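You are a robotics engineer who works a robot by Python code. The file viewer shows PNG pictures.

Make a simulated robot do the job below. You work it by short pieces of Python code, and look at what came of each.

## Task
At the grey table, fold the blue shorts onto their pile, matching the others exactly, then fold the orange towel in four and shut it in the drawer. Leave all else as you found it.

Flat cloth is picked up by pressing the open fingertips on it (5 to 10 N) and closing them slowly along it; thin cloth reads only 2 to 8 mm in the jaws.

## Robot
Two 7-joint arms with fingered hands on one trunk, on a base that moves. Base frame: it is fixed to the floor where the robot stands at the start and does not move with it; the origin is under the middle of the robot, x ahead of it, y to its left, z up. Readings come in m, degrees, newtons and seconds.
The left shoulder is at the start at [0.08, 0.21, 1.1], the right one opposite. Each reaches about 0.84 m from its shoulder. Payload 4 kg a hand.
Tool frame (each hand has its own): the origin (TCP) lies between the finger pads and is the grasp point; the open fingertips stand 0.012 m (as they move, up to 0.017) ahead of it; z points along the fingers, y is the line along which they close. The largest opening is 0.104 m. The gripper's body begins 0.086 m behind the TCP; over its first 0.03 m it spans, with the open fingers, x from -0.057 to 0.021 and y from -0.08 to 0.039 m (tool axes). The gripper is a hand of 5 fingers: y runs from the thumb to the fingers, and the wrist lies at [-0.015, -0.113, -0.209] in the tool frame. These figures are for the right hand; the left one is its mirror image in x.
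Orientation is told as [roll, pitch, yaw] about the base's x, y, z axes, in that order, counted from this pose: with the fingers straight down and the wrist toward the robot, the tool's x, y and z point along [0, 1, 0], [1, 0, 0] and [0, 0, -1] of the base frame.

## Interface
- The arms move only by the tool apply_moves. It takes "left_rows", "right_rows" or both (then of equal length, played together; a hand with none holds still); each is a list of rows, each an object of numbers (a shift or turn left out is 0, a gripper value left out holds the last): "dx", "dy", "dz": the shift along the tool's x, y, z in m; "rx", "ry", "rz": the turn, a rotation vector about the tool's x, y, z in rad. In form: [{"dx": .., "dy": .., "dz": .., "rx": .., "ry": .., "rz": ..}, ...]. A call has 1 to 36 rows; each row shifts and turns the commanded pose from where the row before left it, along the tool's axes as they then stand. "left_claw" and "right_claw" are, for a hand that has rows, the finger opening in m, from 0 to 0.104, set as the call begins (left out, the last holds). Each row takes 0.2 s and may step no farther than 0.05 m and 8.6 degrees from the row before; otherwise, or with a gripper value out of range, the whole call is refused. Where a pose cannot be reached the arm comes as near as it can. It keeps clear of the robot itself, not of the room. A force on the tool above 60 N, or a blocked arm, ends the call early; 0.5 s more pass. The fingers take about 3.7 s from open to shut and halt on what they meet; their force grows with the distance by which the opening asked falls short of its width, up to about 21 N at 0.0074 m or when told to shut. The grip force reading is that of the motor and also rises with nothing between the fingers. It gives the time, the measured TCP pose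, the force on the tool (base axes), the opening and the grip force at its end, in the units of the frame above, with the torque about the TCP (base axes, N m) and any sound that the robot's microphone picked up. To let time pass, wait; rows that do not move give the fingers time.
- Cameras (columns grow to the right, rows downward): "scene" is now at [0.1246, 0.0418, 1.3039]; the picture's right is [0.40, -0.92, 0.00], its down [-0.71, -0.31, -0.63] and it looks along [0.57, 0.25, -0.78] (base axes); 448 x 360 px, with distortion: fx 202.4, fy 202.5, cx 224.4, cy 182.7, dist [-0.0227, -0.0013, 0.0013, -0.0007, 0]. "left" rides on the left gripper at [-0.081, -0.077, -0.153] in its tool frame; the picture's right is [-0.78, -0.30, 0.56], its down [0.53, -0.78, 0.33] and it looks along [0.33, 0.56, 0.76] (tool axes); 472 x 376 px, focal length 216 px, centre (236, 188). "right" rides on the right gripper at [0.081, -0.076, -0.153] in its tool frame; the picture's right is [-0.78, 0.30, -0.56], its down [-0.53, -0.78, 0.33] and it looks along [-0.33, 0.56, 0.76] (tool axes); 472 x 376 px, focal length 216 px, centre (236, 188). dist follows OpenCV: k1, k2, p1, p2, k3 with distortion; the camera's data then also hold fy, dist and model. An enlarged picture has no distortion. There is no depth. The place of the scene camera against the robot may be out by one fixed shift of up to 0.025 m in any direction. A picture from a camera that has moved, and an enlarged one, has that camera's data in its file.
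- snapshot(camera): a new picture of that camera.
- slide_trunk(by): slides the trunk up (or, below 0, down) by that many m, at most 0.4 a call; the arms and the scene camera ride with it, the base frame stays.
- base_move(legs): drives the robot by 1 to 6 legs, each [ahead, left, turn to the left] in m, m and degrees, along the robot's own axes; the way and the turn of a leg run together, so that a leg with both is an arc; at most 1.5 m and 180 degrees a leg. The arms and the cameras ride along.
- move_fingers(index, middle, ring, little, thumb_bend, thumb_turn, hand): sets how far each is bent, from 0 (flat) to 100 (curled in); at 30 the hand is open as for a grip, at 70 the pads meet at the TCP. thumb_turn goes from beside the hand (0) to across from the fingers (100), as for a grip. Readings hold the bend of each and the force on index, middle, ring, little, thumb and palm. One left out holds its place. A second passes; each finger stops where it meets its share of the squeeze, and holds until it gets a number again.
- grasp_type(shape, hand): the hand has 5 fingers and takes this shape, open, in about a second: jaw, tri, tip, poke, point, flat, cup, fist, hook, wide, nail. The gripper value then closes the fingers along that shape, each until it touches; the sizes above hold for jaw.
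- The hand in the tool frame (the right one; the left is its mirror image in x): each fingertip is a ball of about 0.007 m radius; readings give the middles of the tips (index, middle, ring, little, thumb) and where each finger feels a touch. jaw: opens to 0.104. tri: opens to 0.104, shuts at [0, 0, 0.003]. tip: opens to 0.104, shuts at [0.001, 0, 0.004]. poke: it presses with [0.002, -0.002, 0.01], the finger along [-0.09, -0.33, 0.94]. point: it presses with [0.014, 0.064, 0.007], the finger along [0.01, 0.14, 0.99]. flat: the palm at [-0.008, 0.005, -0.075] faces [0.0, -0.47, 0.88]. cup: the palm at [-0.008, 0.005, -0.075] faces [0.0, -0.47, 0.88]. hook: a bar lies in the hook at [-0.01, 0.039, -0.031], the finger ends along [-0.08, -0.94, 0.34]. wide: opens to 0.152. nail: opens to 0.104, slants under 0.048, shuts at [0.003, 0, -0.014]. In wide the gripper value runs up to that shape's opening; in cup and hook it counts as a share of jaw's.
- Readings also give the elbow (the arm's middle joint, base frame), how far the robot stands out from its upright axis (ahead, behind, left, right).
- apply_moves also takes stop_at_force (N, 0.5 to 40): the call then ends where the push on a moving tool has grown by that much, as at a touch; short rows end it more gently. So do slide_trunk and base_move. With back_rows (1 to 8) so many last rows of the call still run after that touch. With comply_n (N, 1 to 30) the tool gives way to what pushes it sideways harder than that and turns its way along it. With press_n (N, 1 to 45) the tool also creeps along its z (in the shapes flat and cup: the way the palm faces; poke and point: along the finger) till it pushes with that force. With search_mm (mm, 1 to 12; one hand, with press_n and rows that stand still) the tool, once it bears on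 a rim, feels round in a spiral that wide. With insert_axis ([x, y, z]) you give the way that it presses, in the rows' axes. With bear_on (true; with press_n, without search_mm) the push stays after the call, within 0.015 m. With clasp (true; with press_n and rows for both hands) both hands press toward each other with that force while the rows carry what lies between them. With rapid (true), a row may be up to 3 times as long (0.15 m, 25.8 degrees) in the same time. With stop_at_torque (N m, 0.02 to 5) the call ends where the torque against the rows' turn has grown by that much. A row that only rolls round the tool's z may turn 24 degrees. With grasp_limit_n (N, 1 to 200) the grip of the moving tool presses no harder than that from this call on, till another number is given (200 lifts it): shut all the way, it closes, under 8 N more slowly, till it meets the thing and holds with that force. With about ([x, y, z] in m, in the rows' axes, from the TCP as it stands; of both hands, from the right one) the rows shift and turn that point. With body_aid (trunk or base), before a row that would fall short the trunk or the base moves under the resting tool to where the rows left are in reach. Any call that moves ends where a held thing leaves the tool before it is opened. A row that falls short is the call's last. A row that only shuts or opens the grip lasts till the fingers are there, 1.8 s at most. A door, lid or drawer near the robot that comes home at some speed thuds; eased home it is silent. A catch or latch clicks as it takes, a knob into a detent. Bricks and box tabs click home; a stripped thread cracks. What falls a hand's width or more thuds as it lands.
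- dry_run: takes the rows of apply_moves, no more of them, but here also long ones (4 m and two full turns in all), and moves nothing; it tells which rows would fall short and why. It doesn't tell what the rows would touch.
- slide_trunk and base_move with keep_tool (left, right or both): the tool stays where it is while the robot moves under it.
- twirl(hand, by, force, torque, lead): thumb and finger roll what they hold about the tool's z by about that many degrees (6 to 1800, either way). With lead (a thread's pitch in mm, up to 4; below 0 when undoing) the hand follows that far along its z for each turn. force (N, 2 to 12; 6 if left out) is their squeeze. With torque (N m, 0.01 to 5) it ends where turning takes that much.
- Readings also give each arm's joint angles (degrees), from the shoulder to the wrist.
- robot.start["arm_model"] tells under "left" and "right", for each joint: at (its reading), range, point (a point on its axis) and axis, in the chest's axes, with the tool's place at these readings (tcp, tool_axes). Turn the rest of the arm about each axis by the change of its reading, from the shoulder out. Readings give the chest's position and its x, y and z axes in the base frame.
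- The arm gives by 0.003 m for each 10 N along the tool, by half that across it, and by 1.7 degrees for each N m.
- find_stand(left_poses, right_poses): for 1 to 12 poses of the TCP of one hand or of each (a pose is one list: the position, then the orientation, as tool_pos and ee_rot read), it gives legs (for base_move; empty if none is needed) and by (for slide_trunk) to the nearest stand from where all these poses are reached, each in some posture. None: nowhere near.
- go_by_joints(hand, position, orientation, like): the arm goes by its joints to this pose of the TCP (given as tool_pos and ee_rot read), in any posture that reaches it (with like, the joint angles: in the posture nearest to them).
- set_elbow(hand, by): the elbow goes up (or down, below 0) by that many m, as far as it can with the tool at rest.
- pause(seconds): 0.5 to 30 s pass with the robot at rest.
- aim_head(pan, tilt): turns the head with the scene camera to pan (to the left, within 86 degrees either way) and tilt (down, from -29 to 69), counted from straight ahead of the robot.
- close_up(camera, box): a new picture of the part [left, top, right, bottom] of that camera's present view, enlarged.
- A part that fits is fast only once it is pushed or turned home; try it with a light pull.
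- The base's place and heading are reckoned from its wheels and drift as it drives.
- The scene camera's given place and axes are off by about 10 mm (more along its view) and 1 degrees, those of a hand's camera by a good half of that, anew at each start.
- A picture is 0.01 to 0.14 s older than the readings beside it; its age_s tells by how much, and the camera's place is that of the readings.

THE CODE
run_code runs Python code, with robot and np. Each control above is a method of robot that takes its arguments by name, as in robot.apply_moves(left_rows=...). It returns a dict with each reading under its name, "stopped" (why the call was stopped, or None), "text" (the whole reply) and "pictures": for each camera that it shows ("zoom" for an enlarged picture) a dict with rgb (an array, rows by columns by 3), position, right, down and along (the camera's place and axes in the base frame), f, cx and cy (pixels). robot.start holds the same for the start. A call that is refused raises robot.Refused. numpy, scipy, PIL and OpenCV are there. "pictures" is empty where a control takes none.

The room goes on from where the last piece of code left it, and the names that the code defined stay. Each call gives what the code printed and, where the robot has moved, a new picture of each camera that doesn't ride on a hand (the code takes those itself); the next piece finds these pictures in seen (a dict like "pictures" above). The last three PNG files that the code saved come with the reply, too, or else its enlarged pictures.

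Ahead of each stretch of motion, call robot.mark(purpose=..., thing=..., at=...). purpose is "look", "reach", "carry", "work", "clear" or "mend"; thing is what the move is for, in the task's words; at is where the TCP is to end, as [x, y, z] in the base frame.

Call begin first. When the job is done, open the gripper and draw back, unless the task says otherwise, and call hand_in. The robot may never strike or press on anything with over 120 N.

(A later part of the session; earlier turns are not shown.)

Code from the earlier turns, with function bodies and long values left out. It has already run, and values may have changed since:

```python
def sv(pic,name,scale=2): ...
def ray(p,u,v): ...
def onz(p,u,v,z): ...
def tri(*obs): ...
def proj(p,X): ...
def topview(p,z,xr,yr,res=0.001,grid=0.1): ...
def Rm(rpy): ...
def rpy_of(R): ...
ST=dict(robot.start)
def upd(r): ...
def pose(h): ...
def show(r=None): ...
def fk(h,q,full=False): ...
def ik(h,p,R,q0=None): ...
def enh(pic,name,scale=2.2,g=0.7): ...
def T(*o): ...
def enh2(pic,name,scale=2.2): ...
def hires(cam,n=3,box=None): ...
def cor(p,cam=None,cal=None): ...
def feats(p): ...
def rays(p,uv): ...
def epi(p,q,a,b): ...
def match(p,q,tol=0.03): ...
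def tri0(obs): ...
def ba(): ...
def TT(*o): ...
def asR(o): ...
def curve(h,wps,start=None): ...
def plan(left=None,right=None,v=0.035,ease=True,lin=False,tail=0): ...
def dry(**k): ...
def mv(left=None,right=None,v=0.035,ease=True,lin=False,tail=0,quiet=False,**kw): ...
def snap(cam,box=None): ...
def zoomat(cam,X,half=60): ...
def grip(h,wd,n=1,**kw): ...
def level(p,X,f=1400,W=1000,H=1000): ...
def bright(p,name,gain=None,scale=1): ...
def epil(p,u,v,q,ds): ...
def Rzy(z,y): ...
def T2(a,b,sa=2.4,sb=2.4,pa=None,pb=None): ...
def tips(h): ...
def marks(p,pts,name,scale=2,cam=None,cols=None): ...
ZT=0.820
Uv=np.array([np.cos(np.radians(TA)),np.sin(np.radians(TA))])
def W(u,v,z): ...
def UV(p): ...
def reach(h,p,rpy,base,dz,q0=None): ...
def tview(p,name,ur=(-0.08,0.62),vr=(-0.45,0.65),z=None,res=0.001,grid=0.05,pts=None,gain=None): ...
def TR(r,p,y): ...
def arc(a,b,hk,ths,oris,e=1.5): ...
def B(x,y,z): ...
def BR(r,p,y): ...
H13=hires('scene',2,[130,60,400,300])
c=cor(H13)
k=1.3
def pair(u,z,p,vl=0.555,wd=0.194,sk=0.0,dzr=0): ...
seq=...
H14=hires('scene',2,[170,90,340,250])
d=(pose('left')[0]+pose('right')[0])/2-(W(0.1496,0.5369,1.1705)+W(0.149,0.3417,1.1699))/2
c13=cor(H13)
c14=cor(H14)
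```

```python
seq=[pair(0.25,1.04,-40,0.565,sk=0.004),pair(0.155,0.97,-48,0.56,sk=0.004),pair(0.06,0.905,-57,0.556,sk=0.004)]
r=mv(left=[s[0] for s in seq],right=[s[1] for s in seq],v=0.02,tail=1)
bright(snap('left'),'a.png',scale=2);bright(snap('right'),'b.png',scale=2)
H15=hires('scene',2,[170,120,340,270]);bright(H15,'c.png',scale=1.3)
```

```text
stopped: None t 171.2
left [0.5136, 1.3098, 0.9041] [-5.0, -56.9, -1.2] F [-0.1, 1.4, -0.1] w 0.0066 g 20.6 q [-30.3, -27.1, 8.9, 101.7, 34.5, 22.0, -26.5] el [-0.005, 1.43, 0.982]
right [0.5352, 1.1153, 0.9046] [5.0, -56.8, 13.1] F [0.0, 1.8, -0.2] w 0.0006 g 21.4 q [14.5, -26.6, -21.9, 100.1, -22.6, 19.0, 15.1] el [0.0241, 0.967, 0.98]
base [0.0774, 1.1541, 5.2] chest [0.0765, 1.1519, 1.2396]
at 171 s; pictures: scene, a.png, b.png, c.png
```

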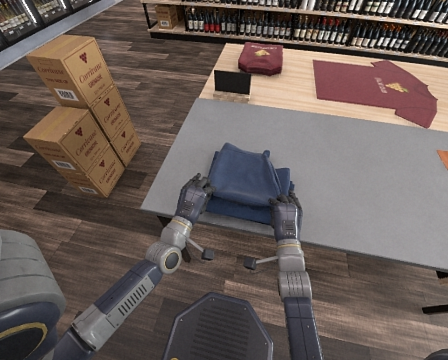

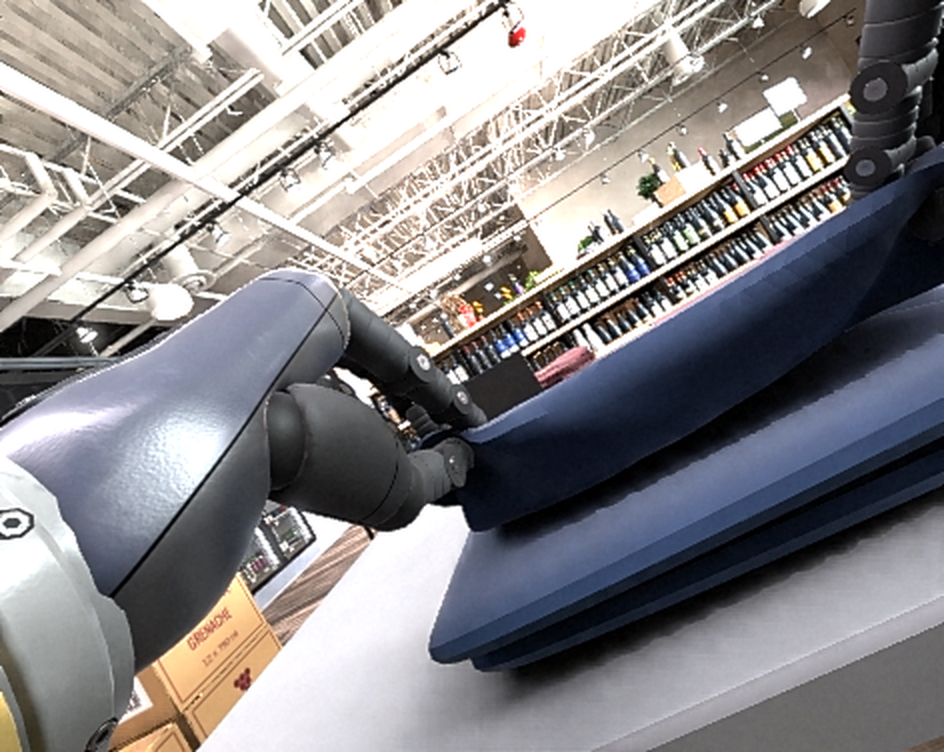

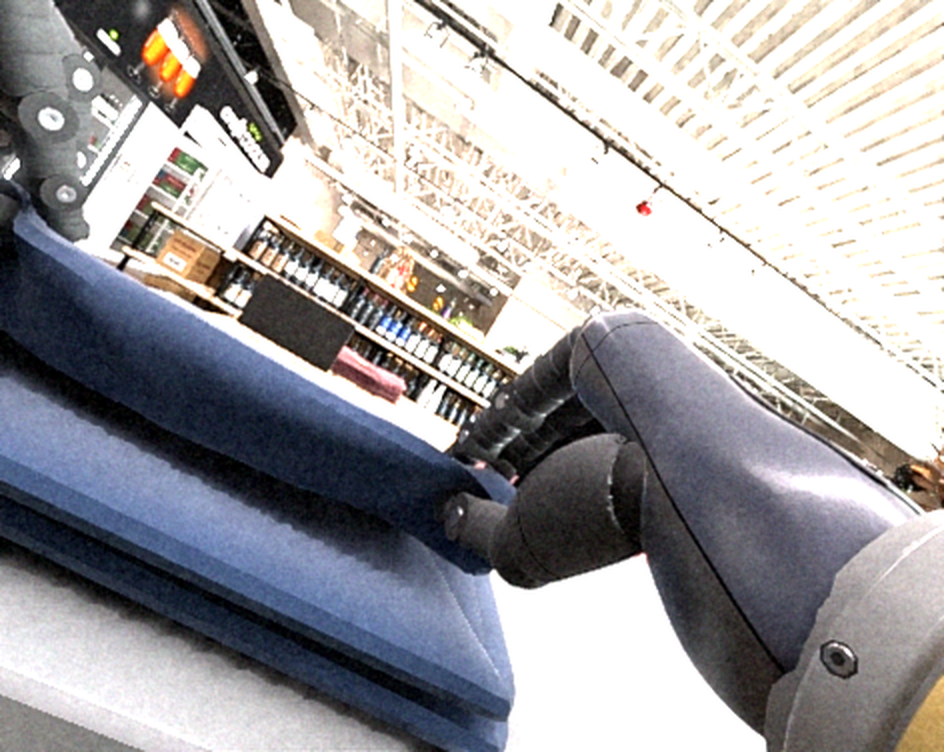

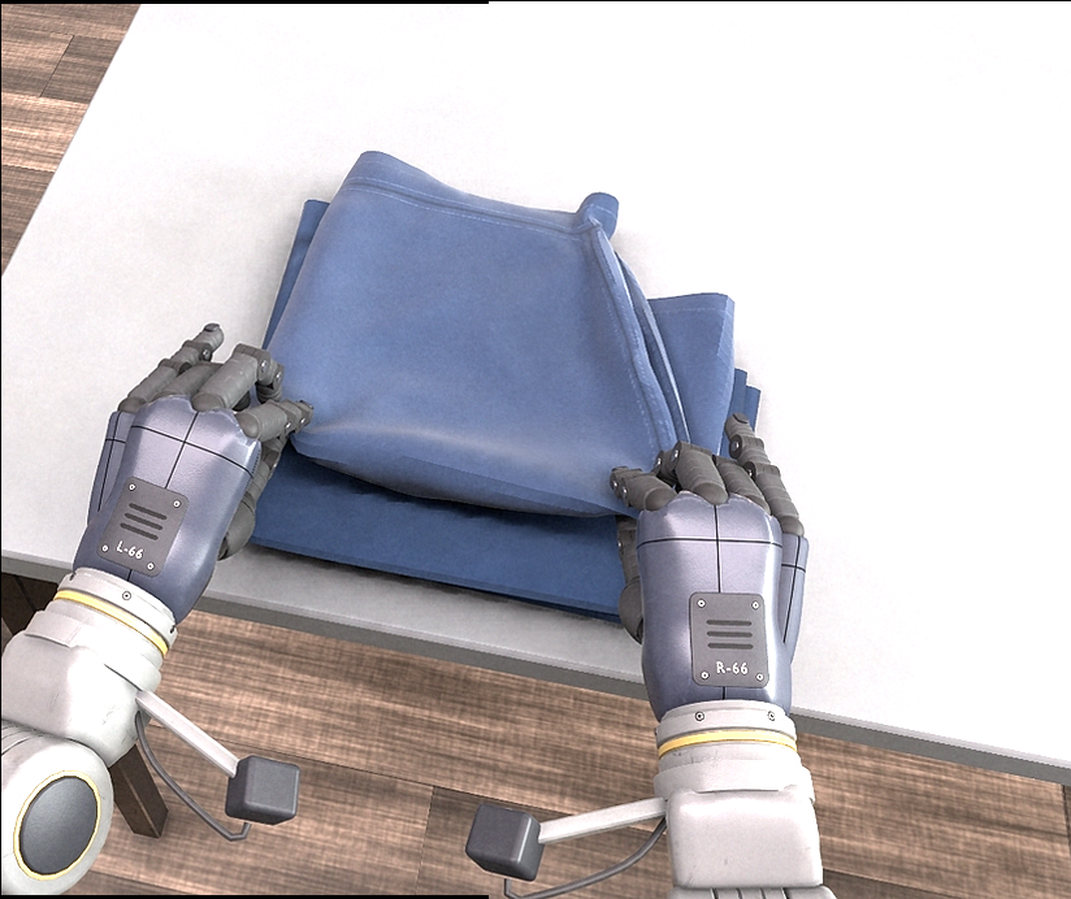

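```python
PILE=[(0.0135,0.5906),(0.0169,0.3263),(0.2737,0.6006),(0.2761,0.4139),(0.2115,0.3154),(0.2001,0.2971)]
tview(H15,'top.png',ur=(-0.05,0.38),vr=(0.22,0.68),z=0.88,res=0.0005,pts=PILE)
c=cor(H15)
print('fold by hand cams',[UV(tri0([(cor(snap('left')),*a),(c,b[0]/k,b[1]/k)])) for a,b in [((470/2,440/2),(297,440))]])
```

```text
fold by hand cams [array([0.0512, 0.5476, 0.906 ])]
at 171 s; pictures: top.png
```

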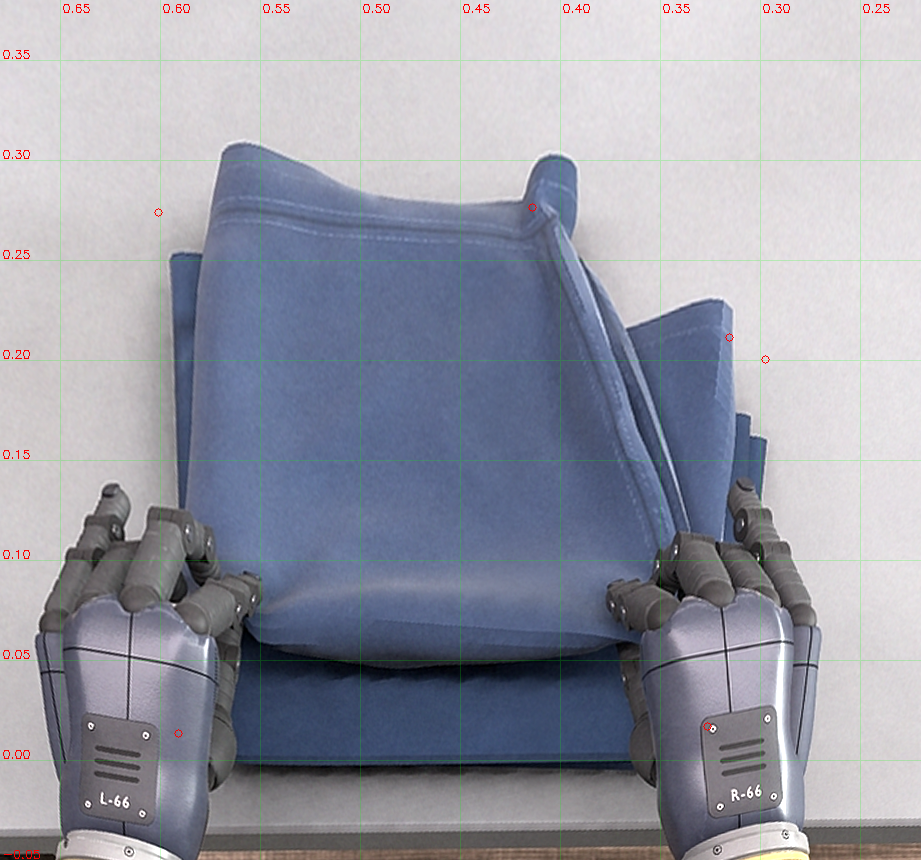

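```python
wl=[(W(0.027,0.565,0.888),TR(-5,-62,-4))];wr=[(W(0.038,0.371,0.889),TR(5,-62,10))]
dry(left=wl,right=wr,v=0.01)
r=mv(left=wl,right=wr,v=0.01,tail=1)
H16=hires('scene',2,[170,120,340,270]);tview(H16,'top.png',ur=(-0.05,0.38),vr=(0.22,0.68),z=0.875,res=0.0005,pts=PILE)
bright(snap('left'),'a.png',scale=2);bright(snap('right'),'b.png',scale=2)
```

```text
6 every row is in reach
left fingertips at the last pose, as now bent (base frame): [[0.488, 1.307, 0.89], [0.489, 1.326, 0.897], [0.485, 1.343, 0.889], [0.492, 1.359, 0.927], [0.479, 1.317, 0.883]]
right fingertips at the last pose, as now bent (base frame): [[0.511, 1.131, 0.888], [0.518, 1.112, 0.886], [0.52, 1.097, 0.887], [0.534, 1.084, 0.929], [0.505, 1.123, 0.871]]
stopped: None t 172.9
left [0.4815, 1.3145, 0.8879] [-4.9, -61.9, 1.0] F [-0.4, 1.2, -0.6] w 0.0066 g 21.0 q [-31.3, -31.0, 5.2, 96.2, 31.9, 37.9, -24.1] el [-0.019, 1.442, 0.993]
right [0.5107, 1.1231, 0.8886] [5.2, -62.2, 15.2] F [-0.1, 2.4, 0.4] w 0.0006 g 20.9 q [14.4, -28.7, -20.3, 93.6, -22.1, 33.2, 13.2] el [0.014, 0.968, 0.986]
base [0.0774, 1.1541, 5.2] chest [0.0764, 1.1518, 1.2396]
at 173 s; pictures: scene, top.png, a.png, b.png
```

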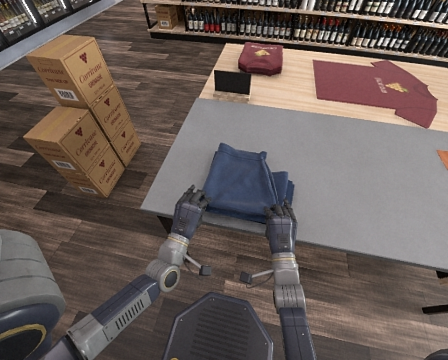

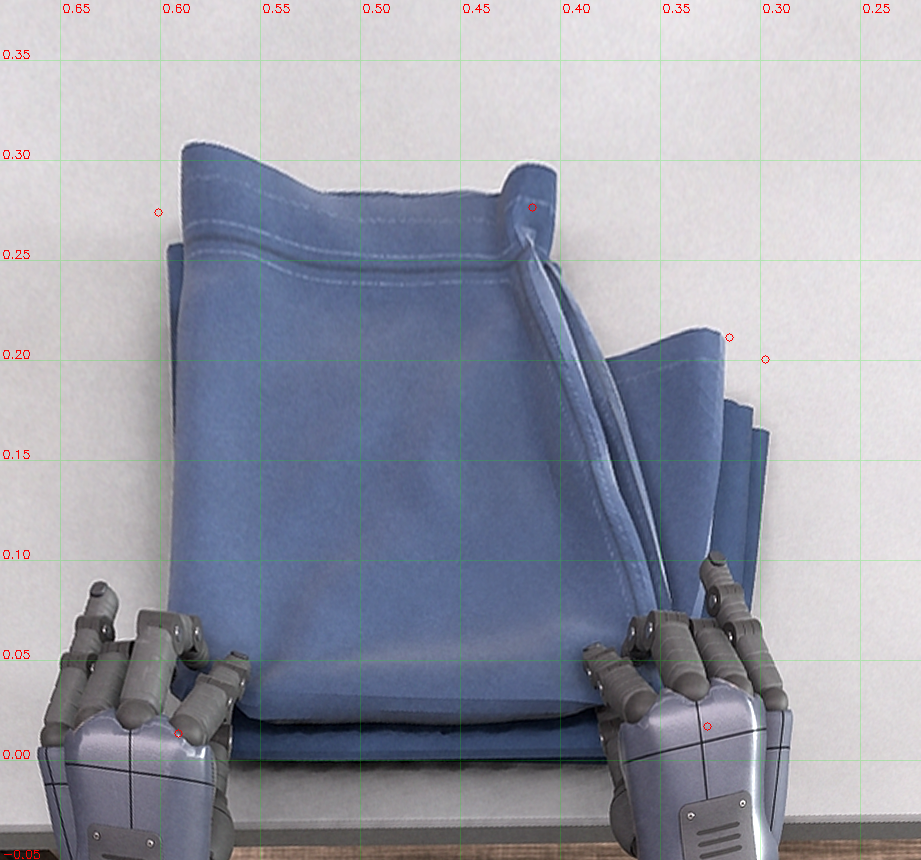

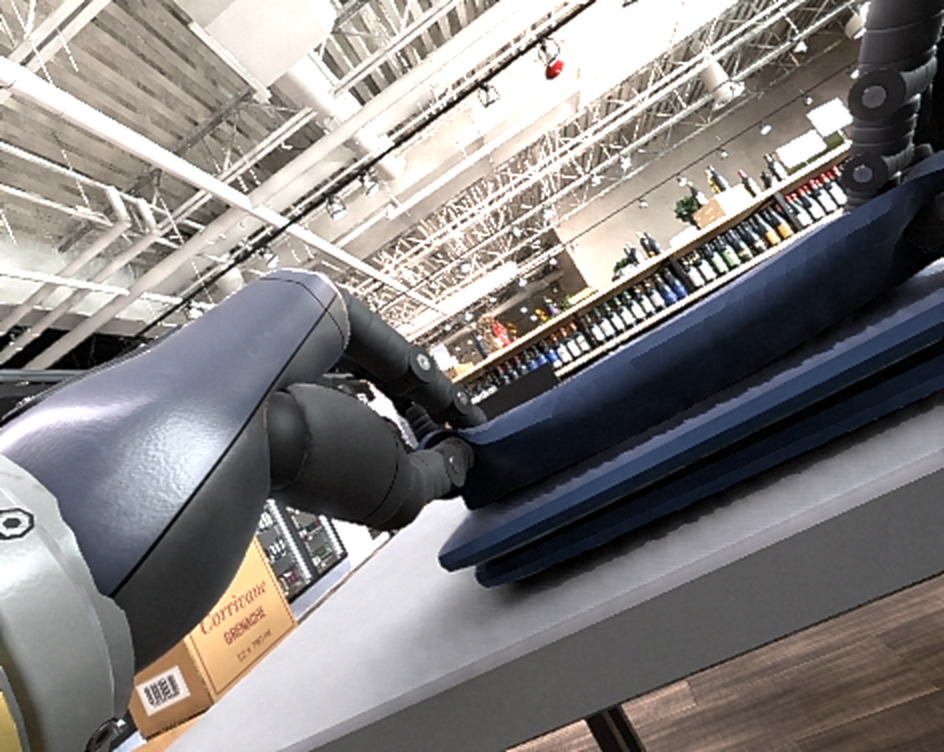

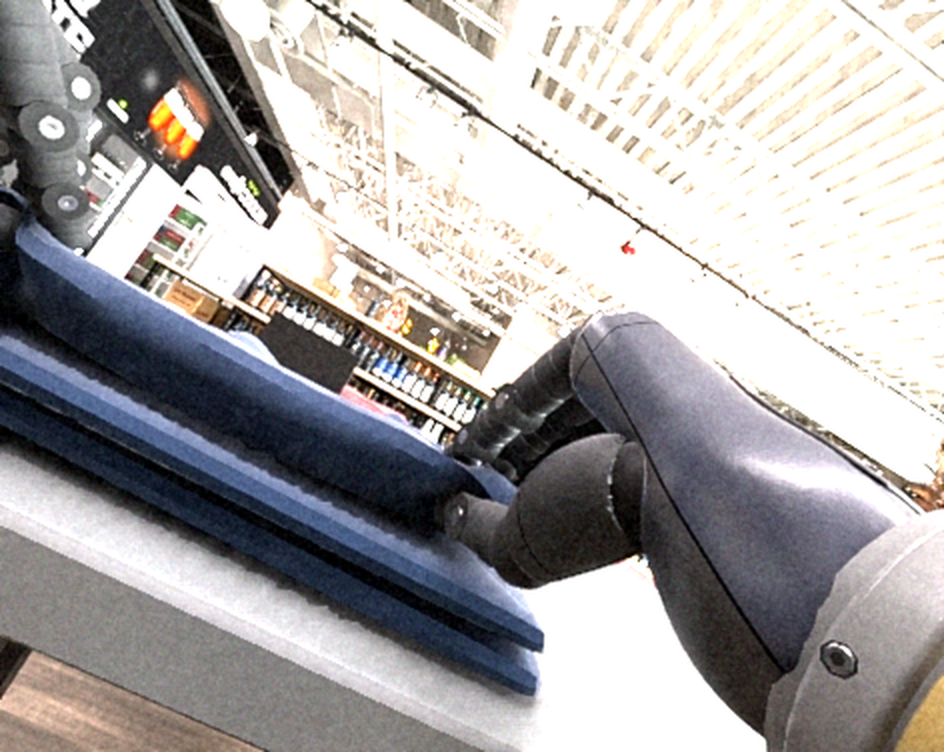

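```python
robot.mark(purpose='clear',thing='blue shorts',at=list(W(-0.05,0.58,0.93)))
r=grip('both',0.036,2);show(r)
wl=[(W(-0.015,0.567,0.893),TR(-5,-60,-4)),(W(-0.05,0.575,0.93),TR(-5,-50,-6))];wr=[(W(-0.01,0.369,0.894),TR(5,-60,10)),(W(-0.05,0.36,0.93),TR(5,-50,10))]
dry(left=wl,right=wr,v=0.02)
r=mv(left=wl,right=wr,v=0.02,tail=2)
H17=hires('scene',2,[170,120,340,270]);tview(H17,'top.png',ur=(-0.05,0.38),vr=(0.22,0.68),z=0.875,res=0.0005,pts=PILE)
LD=hires('left',2,[180,100,472,376]);RD_=hires('right',2,[0,100,300,376])
bright(level(LD,W(0.1,0.46,0.87),f=800,W=1200,H=600),'a.png');bright(level(RD_,W(0.1,0.46,0.87),f=800,W=1200,H=600),'b.png')
```

```text
stopped: None t 174.3
left [0.481, 1.3145, 0.8881] [-4.8, -62.2, 1.3] F [-1.6, 1.2, -0.4] w 0.0357 g 0.1 q [-31.0, -30.9, 4.8, 95.9, 32.0, 38.5, -24.4] el [-0.019, 1.441, 0.993]
right [0.5104, 1.1233, 0.8888] [5.2, -62.2, 15.1] F [0.0, 2.6, 0.7] w 0.0368 g 0.0 q [14.3, -28.7, -20.3, 93.6, -22.1, 33.2, 13.3] el [0.014, 0.968, 0.986]
base [0.0774, 1.1541, 5.2] chest [0.076, 1.1519, 1.2396]
8 every row is in reach
left fingertips at the last pose, as now bent (base frame): [[0.423, 1.312, 0.947], [0.425, 1.329, 0.946], [0.423, 1.346, 0.947], [0.417, 1.362, 0.957], [0.39, 1.319, 0.908]]
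right fingertips at the last pose, as now bent (base frame): [[0.439, 1.115, 0.947], [0.446, 1.099, 0.946], [0.449, 1.082, 0.948], [0.446, 1.065, 0.956], [0.41, 1.101, 0.908]]
stopped: None t 177.0
left [0.4042, 1.319, 0.9301] [-5.6, -50.0, -0.2] F [-1.0, 1.6, -1.2] w 0.0357 g 0.0 q [-24.2, -51.4, 0.0, 119.7, 38.6, 23.5, -31.9] el [-0.097, 1.448, 1.068]
right [0.424, 1.1046, 0.9297] [4.6, -50.4, 15.5] F [-0.7, 1.1, 2.0] w 0.0374 g 0.1 q [4.8, -50.5, -15.3, 117.9, -25.8, 19.0, 15.2] el [-0.07, 0.942, 1.064]
base [0.0774, 1.1541, 5.2] chest [0.0752, 1.1518, 1.2399]
at 177 s; pictures: scene, top.png, a.png, b.png
```

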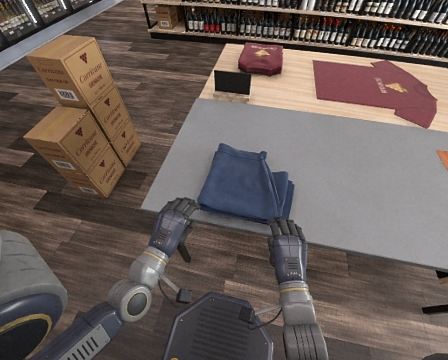

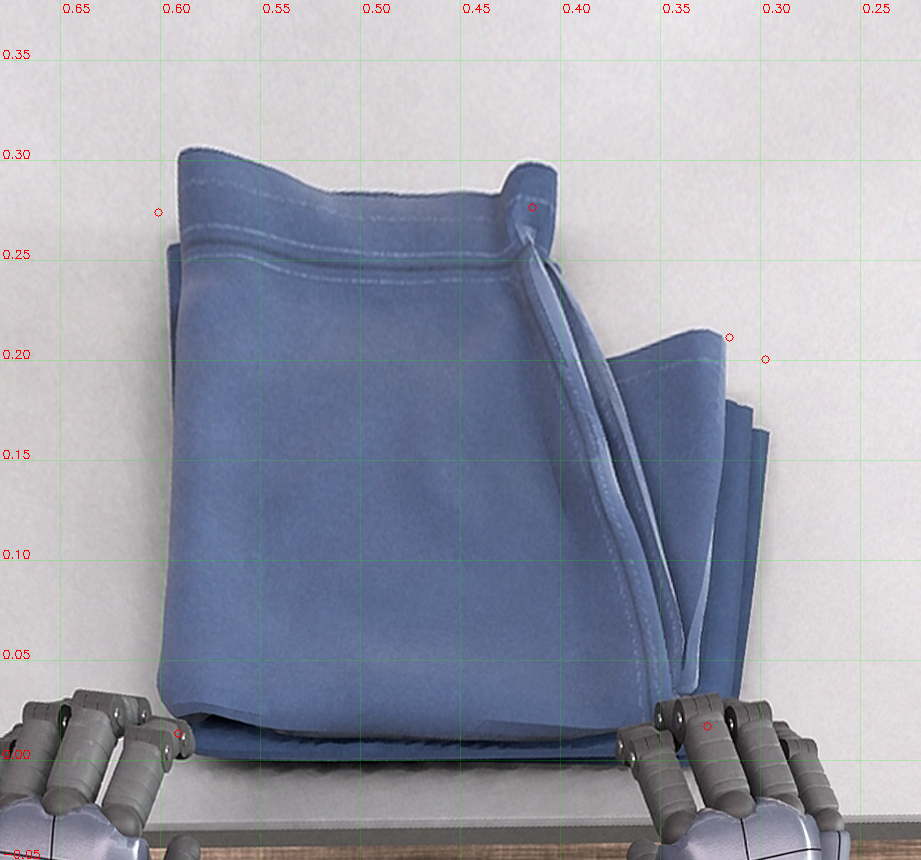

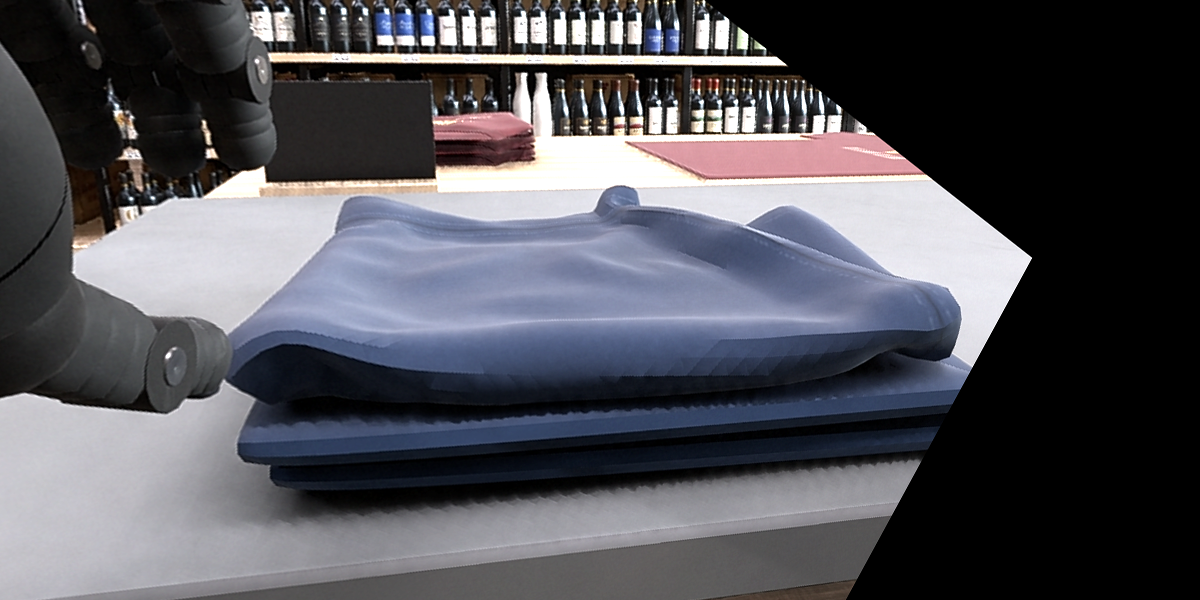

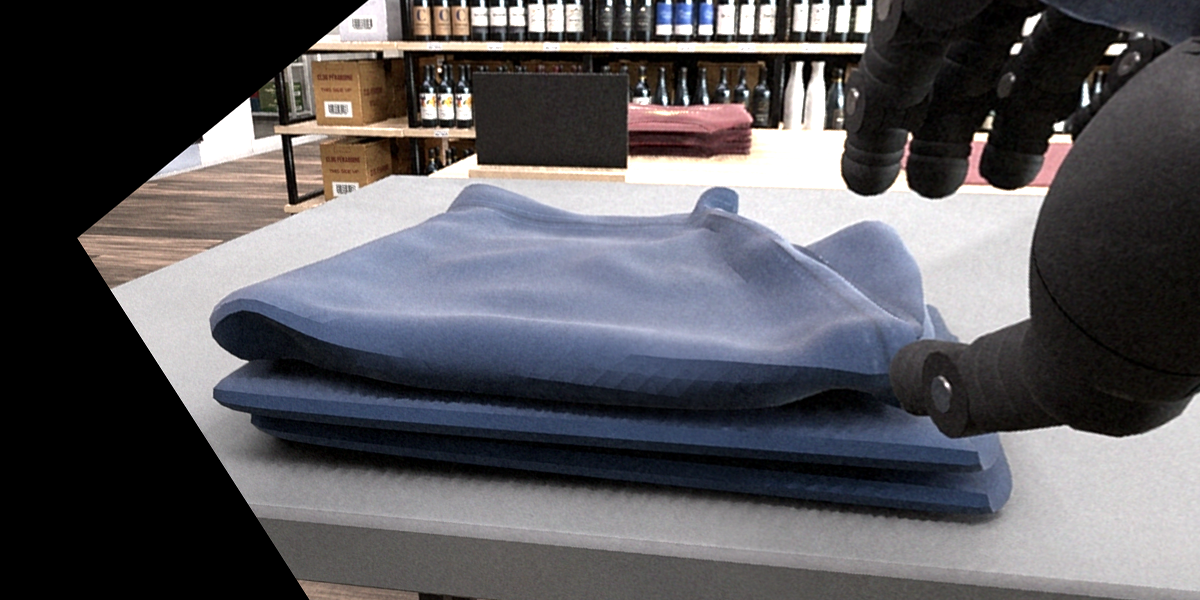

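```python
Va=level(LD,W(0.1,0.46,0.87),f=800,W=1200,H=600);Vb=level(RD_,W(0.1,0.46,0.87),f=800,W=1200,H=600)
for n,a,b in [('waistR',(617,187),(720,188)),('waistL',(357,197),(472,185)),('hemR',(790,207),(868,222)),('seam ridge',(745,226),(800,247)),('waist mid',(500,220),(600,216)),('nearL top',(290,330),(245,287)),('pile NL',(238,445),(213,392)),('nearL side',(226,378),(212,335))]:
    x=tri((Va,*a),(Vb,*b));print(n,UV(x[0]),x[1])
bright(snap('scene',[188,132,305,232]),'a.png',scale=2.4)
```

```text
waistR [0.2875 0.4131 0.8898] [0.0, 0.0]
waistL [0.2825 0.5778 0.8885] [0.0005, 0.0005]
hemR [0.1866 0.3362 0.8914] [0.0002, 0.0002]
seam ridge [0.1619 0.3712 0.8849] [0.0021, 0.0021]
waist mid [0.2827 0.4907 0.8707] [0.0008, 0.0008]
nearL top [0.0109 0.5703 0.8949] [0.0017, 0.0017]
pile NL [0.0126 0.5898 0.8556] [0.0007, 0.0007]
nearL side [0.0208 0.5928 0.8748] [0.0007, 0.0007]
at 177 s; pictures: a.png
```

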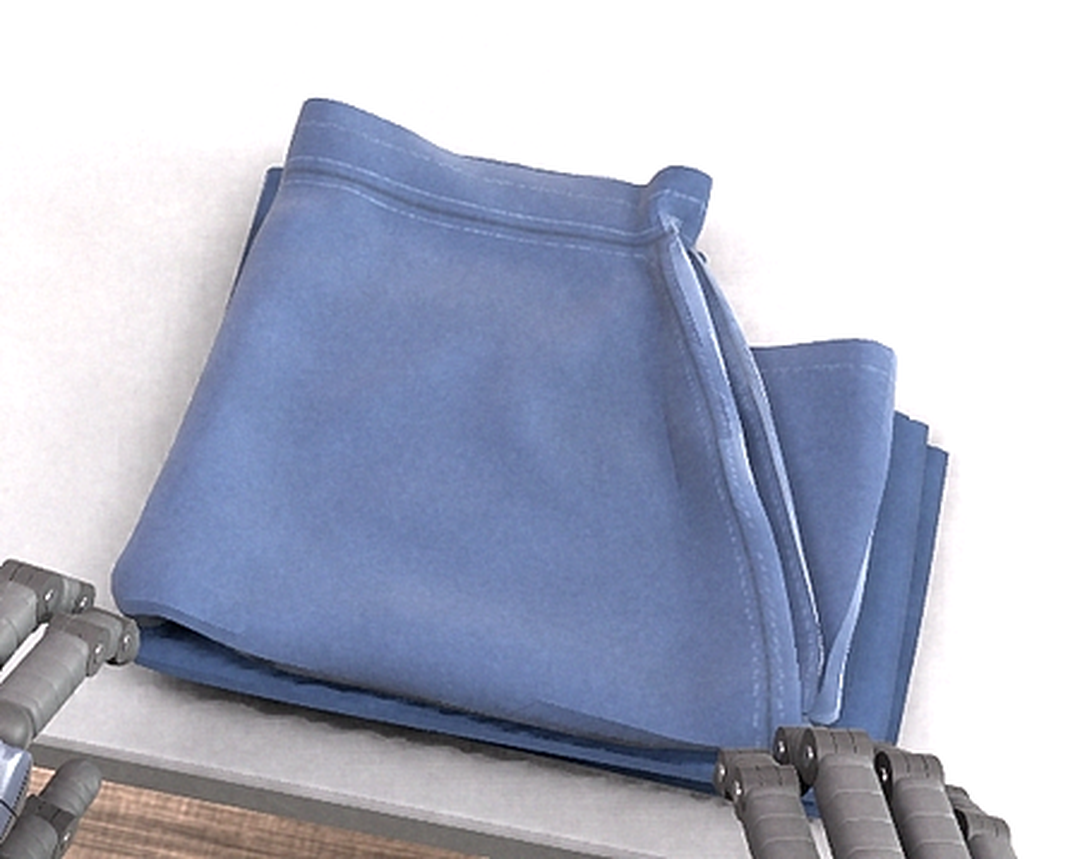

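```python
robot.mark(purpose='reach',thing='blue shorts',at=list(W(0.2,0.385,0.83)))
r=upd(robot.grasp_type(shape='flat',hand='right'));print(ST['right_fingertips'],ST['right_bend'])
n=np.array([0,-0.47,0.88]);palm=np.array([-0.008,0.005,-0.075])
print([(np.array(t)-palm)@n for t in ST['right_fingertips']])
oP=TR(0,-28,6);Rp=Rm(oP)
def tcp_for(pt): return pt-Rp@palm
print([UV(W(0.17,0.37,0.88)+Rp@(np.array(t)-palm)) for t in ST['right_fingertips']])
w=[(tcp_for(W(0.07,0.36,0.965)),oP),(tcp_for(W(0.17,0.365,0.915)),oP)]
dry(right=w)
```

```text
[[0.011, 0.0918, -0.0195], [-0.0109, 0.1001, -0.013], [-0.0318, 0.091, -0.0162], [-0.0537, 0.0707, -0.0319], [0.0449, 0.0546, -0.0451]] [4.0, 5.0, 6.0, 8.0, 34.0, 18.0]
[np.float64(0.008043999999999996), np.float64(0.009863000000000005), np.float64(0.011324), np.float64(0.007049000000000003), np.float64(0.0029999999999999975)]
[array([0.2701, 0.3996, 0.8717]), array([0.2828, 0.3789, 0.8699]), array([0.2755, 0.3572, 0.8685]), array([0.2526, 0.3327, 0.8728]), array([0.222 , 0.4287, 0.8769])]
10 every row is in reach
right fingertips at the last pose, as now bent (base frame): [[0.739, 1.167, 0.905], [0.754, 1.148, 0.903], [0.748, 1.125, 0.902], [0.728, 1.099, 0.906], [0.688, 1.192, 0.911]]
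at 178 s; pictures: scene
```

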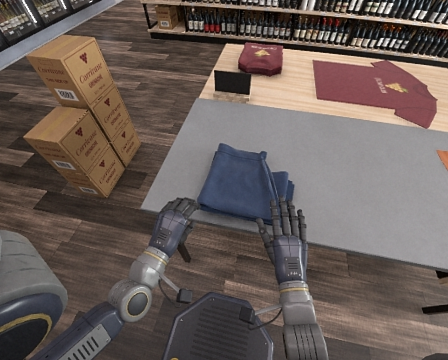

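```python
oP=TR(5,-32,22);Rp=Rm(oP)
w=[(tcp_for(W(0.09,0.34,0.955)),oP),(tcp_for(W(0.17,0.358,0.905)),oP)]
print([UV(W(0.17,0.358,0.88)+Rp@(np.array(t)-palm)) for t in ST['right_fingertips']+[[0.081,-0.076,-0.153]]])
dry(right=w)
mv(right=w,v=0.03)
robot.mark(purpose='work',thing='blue shorts',at=list(tcp_for(W(0.17,0.358,0.875))))
r=upd(robot.apply_moves(right_rows=[{'dx':0.}]*14,press_n=5));show(r)
p,R=pose('right');print('palm',UV(p+R@palm),ST['right_finger forces'])
bright(snap('left'),'a.png',scale=2)
```

```text
[array([0.2557, 0.4183, 0.8805]), array([0.2743, 0.4029, 0.8778]), array([0.2744, 0.3801, 0.8741]), array([0.2604, 0.3495, 0.875 ]), array([0.2007, 0.43  , 0.8849]), array([0.0337, 0.3912, 0.9096])]
10 every row is in reach
right fingertips at the last pose, as now bent (base frame): [[0.723, 1.189, 0.904], [0.743, 1.175, 0.901], [0.745, 1.153, 0.898], [0.734, 1.121, 0.899], [0.666, 1.196, 0.909]]
stopped: None t 181.2
left [0.4056, 1.3187, 0.9295] [-5.7, -50.0, -0.1] F [-1.1, 1.6, -0.5] w 0.0357 g 0.0 q [-24.1, -51.3, -0.2, 119.7, 38.6, 23.4, -32.0] el [-0.097, 1.448, 1.068]
right [0.667, 1.1503, 0.8377] [5.0, -31.5, 27.2] F [0.0, 1.2, 0.9] w 0.0959 g 0.1 q [-58.6, 19.6, 67.8, 78.7, 40.3, -36.9, -61.2] el [0.199, 1.042, 0.9549]
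base [0.0774, 1.1541, 5.2] chest [0.0766, 1.1522, 1.2396]
stopped: None t 184.2
left [0.4056, 1.3187, 0.9295] [-5.7, -50.0, -0.1] F [-1.0, 1.7, -0.4] w 0.0357 g 0.0 q [-24.0, -51.3, -0.2, 119.7, 38.6, 23.4, -32.0] el [-0.097, 1.448, 1.068]
right [0.6673, 1.1522, 0.8207] [5.0, -31.5, 27.2] F [0.1, 0.8, 2.1] w 0.0959 g 0.1 q [-57.6, 19.1, 66.8, 75.3, 44.0, -34.5, -65.1] el [0.199, 1.039, 0.954]
base [0.0774, 1.1541, 5.2] chest [0.0766, 1.1522, 1.2396]
palm [0.1706 0.3596 0.8864] [0.1, 0.0, 0.0, 0.0, 0.1, 0.1]
at 184 s; pictures: scene, a.png
```

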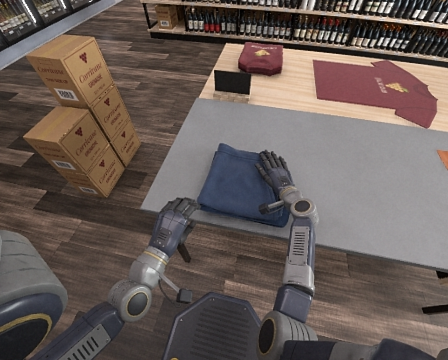

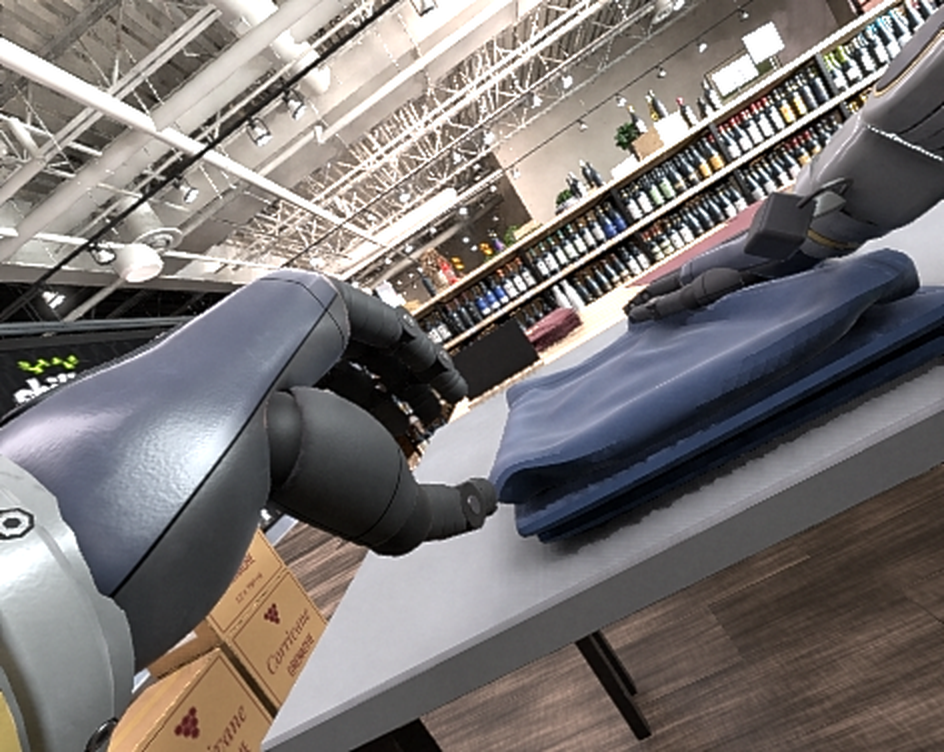

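```python
r=upd(robot.apply_moves(right_rows=[{'dx':0.}]*12,press_n=8));show(r)
p,R=pose('right');print('palm',UV(p+R@palm),ST['right_finger forces'])
robot.mark(purpose='clear',thing='blue shorts',at=list(W(0.12,0.22,0.98)))
wr=[(p+[0,0,0.06],None),(W(0.13,0.20,0.98),TR(0,-25,35))]
wl=[(W(-0.03,0.59,0.96),TR(-3,-45,-10)),(W(0.05,0.64,1.0),TR(0,-30,-30))]
dry(left=wl,right=wr)
mv(left=wl,right=wr,right_claw=0.06,left_claw=0.06,tail=1);print(ST['right_shape'])
H18=hires('scene',2,[170,120,340,270]);tview(H18,'top.png',ur=(-0.05,0.38),vr=(0.22,0.68),z=0.875,res=0.0005,pts=PILE)
RD_=hires('right',2,[0,0,300,376]);bright(level(RD_,W(0.15,0.40,0.87),f=900,W=1100,H=700),'a.png')
LD=hires('left',2,[180,0,472,376]);bright(level(LD,W(0.15,0.50,0.87),f=800,W=1100,H=700),'b.png')
```

```text
stopped: None t 187.1
left [0.405, 1.3186, 0.9296] [-5.7, -50.0, -0.1] F [-1.1, 1.8, -0.4] w 0.0357 g 0.1 q [-24.1, -51.3, -0.2, 119.7, 38.6, 23.4, -32.0] el [-0.097, 1.448, 1.068]
right [0.6668, 1.1527, 0.8081] [4.8, -31.0, 27.3] F [-1.8, 0.7, 6.0] w 0.0959 g 0.1 q [-56.7, 19.1, 66.1, 73.0, 45.4, -33.3, -67.2] el [0.2, 1.038, 0.954]
base [0.0774, 1.1541, 5.2] chest [0.0758, 1.1521, 1.2396]
palm [0.1706 0.3605 0.8742] [0.0, 0.1, 0.1, 0.1, 0.0, 0.1]
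11 every row is in reach
left fingertips at the last pose, as now bent (base frame): [[0.517, 1.376, 1.01], [0.524, 1.391, 1.01], [0.529, 1.408, 1.014], [0.532, 1.422, 1.026], [0.479, 1.4, 0.985]]
right fingertips at the last pose, as now bent (base frame): [[0.667, 1.018, 1.04], [0.689, 1.008, 1.04], [0.697, 0.985, 1.04], [0.692, 0.951, 1.041], [0.615, 1.01, 1.043]]
stopped: None t 190.7
left [0.4971, 1.392, 1.0012] [0.3, -29.7, -25.0] F [1.4, 2.4, 0.0] w 0.0601 g 0.0 q [-67.7, -12.5, 89.8, 124.1, 57.5, -70.0, -38.3] el [0.088, 1.416, 0.947]
right [0.6163, 0.9598, 0.9758] [0.4, -25.7, 40.0] F [-0.2, 0.5, 0.2] w 0.0959 g 0.0 q [-19.1, 31.9, 62.5, 100.8, 33.4, -98.8, -67.7] el [0.304, 1.027, 0.98]
base [0.0774, 1.1541, 5.2] chest [0.0775, 1.1518, 1.2398]
flat
at 191 s; pictures: scene, top.png, a.png, b.png
```

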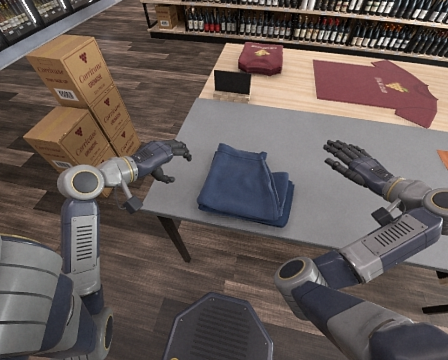

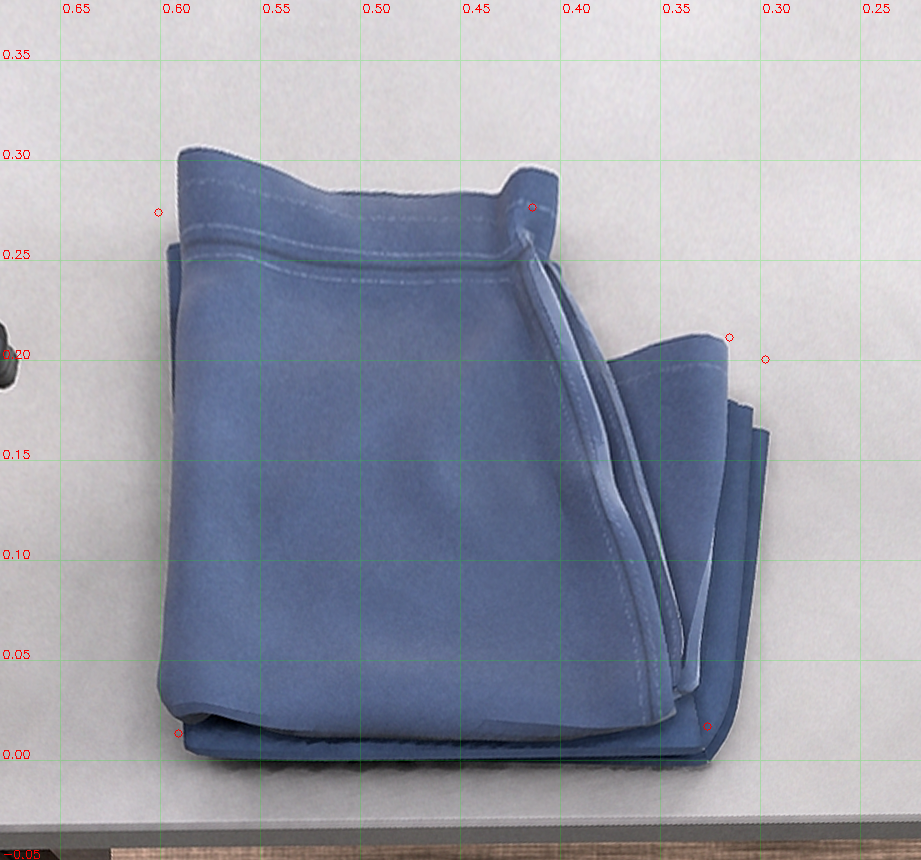

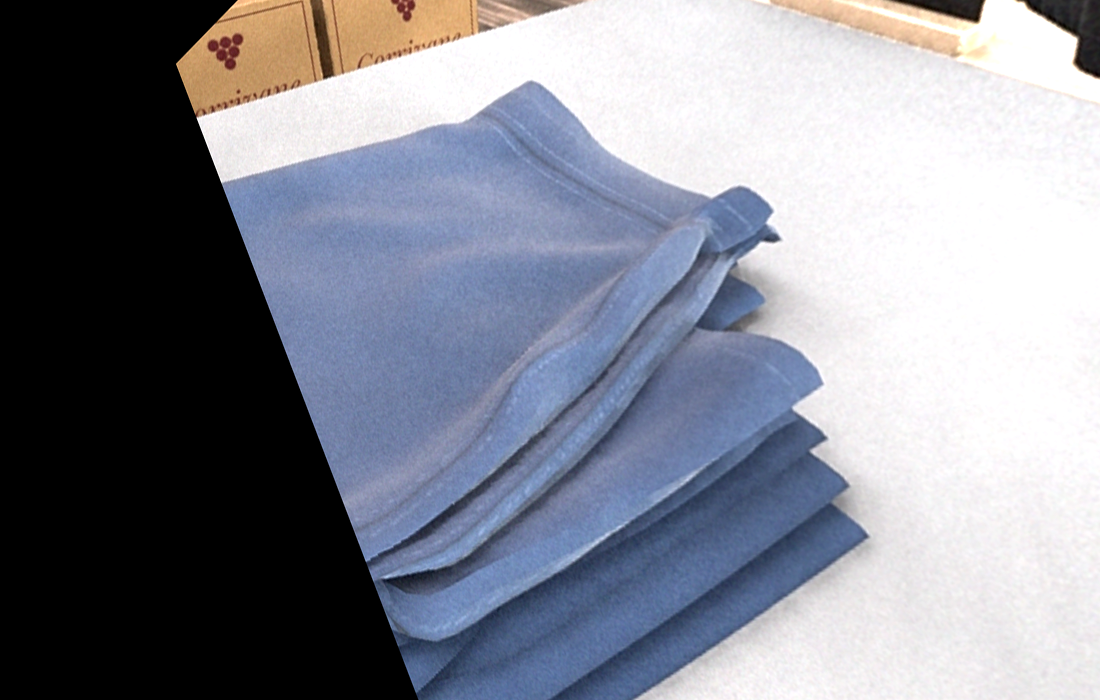

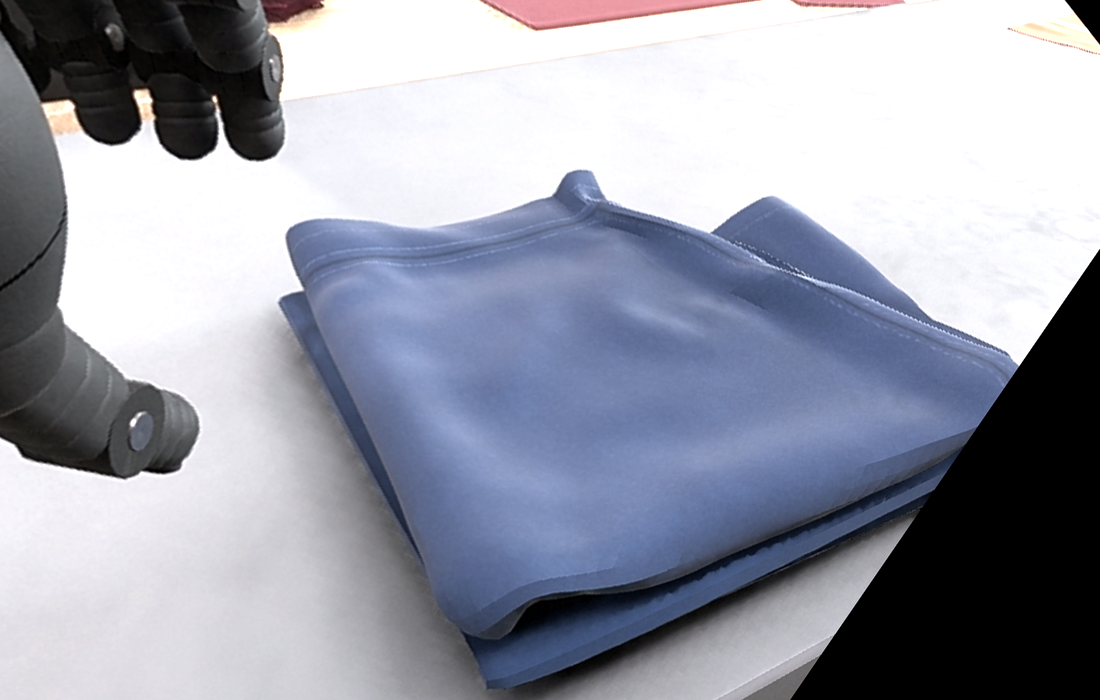

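```python
robot.mark(purpose='reach',thing='orange towel',at=list(W(0.515,-0.35,0.84)))
r=upd(robot.grasp_type(shape='jaw',hand='right'))
b=UV(ST['robot x, y, heading'][:2]+[0])
r=upd(robot.base_move(legs=[[float(-0.22-b[0]),float(-0.505-b[1]),0]]));show(r)
print(UV(ST['robot x, y, heading'][:2]+[0]),UV(pose('left')[0]),UV(pose('right')[0]))
H19=hires('scene',3);bright(H19,'a.png',gain=1.1);tview(H19,'top.png',ur=(-0.12,0.68),vr=(-0.9,-0.1),z=0.823,gain=1.1)
```

```text
stopped: None t 196.7
left [0.752, 0.4945, 1.0009] [0.3, -29.8, -24.4] F [-0.4, 1.4, -0.5] w 0.0601 g 0.1 q [-67.8, -12.5, 89.8, 124.0, 57.4, -69.9, -38.3] el [0.343, 0.514, 0.947]
right [0.8753, 0.0637, 0.9761] [0.4, -25.7, 40.7] F [-0.5, 0.3, -0.5] w 0.0974 g 0.1 q [-19.1, 31.9, 62.5, 100.9, 33.4, -98.9, -67.7] el [0.562, 0.128, 0.98]
base [0.3305, 0.2519, 5.8] chest [0.3345, 0.2502, 1.2398]
[-0.2199 -0.4801  0.    ] [ 0.2218 -0.2767  1.0009] [ 0.3056 -0.7169  0.9761]
at 198 s; pictures: scene, a.png, top.png
```

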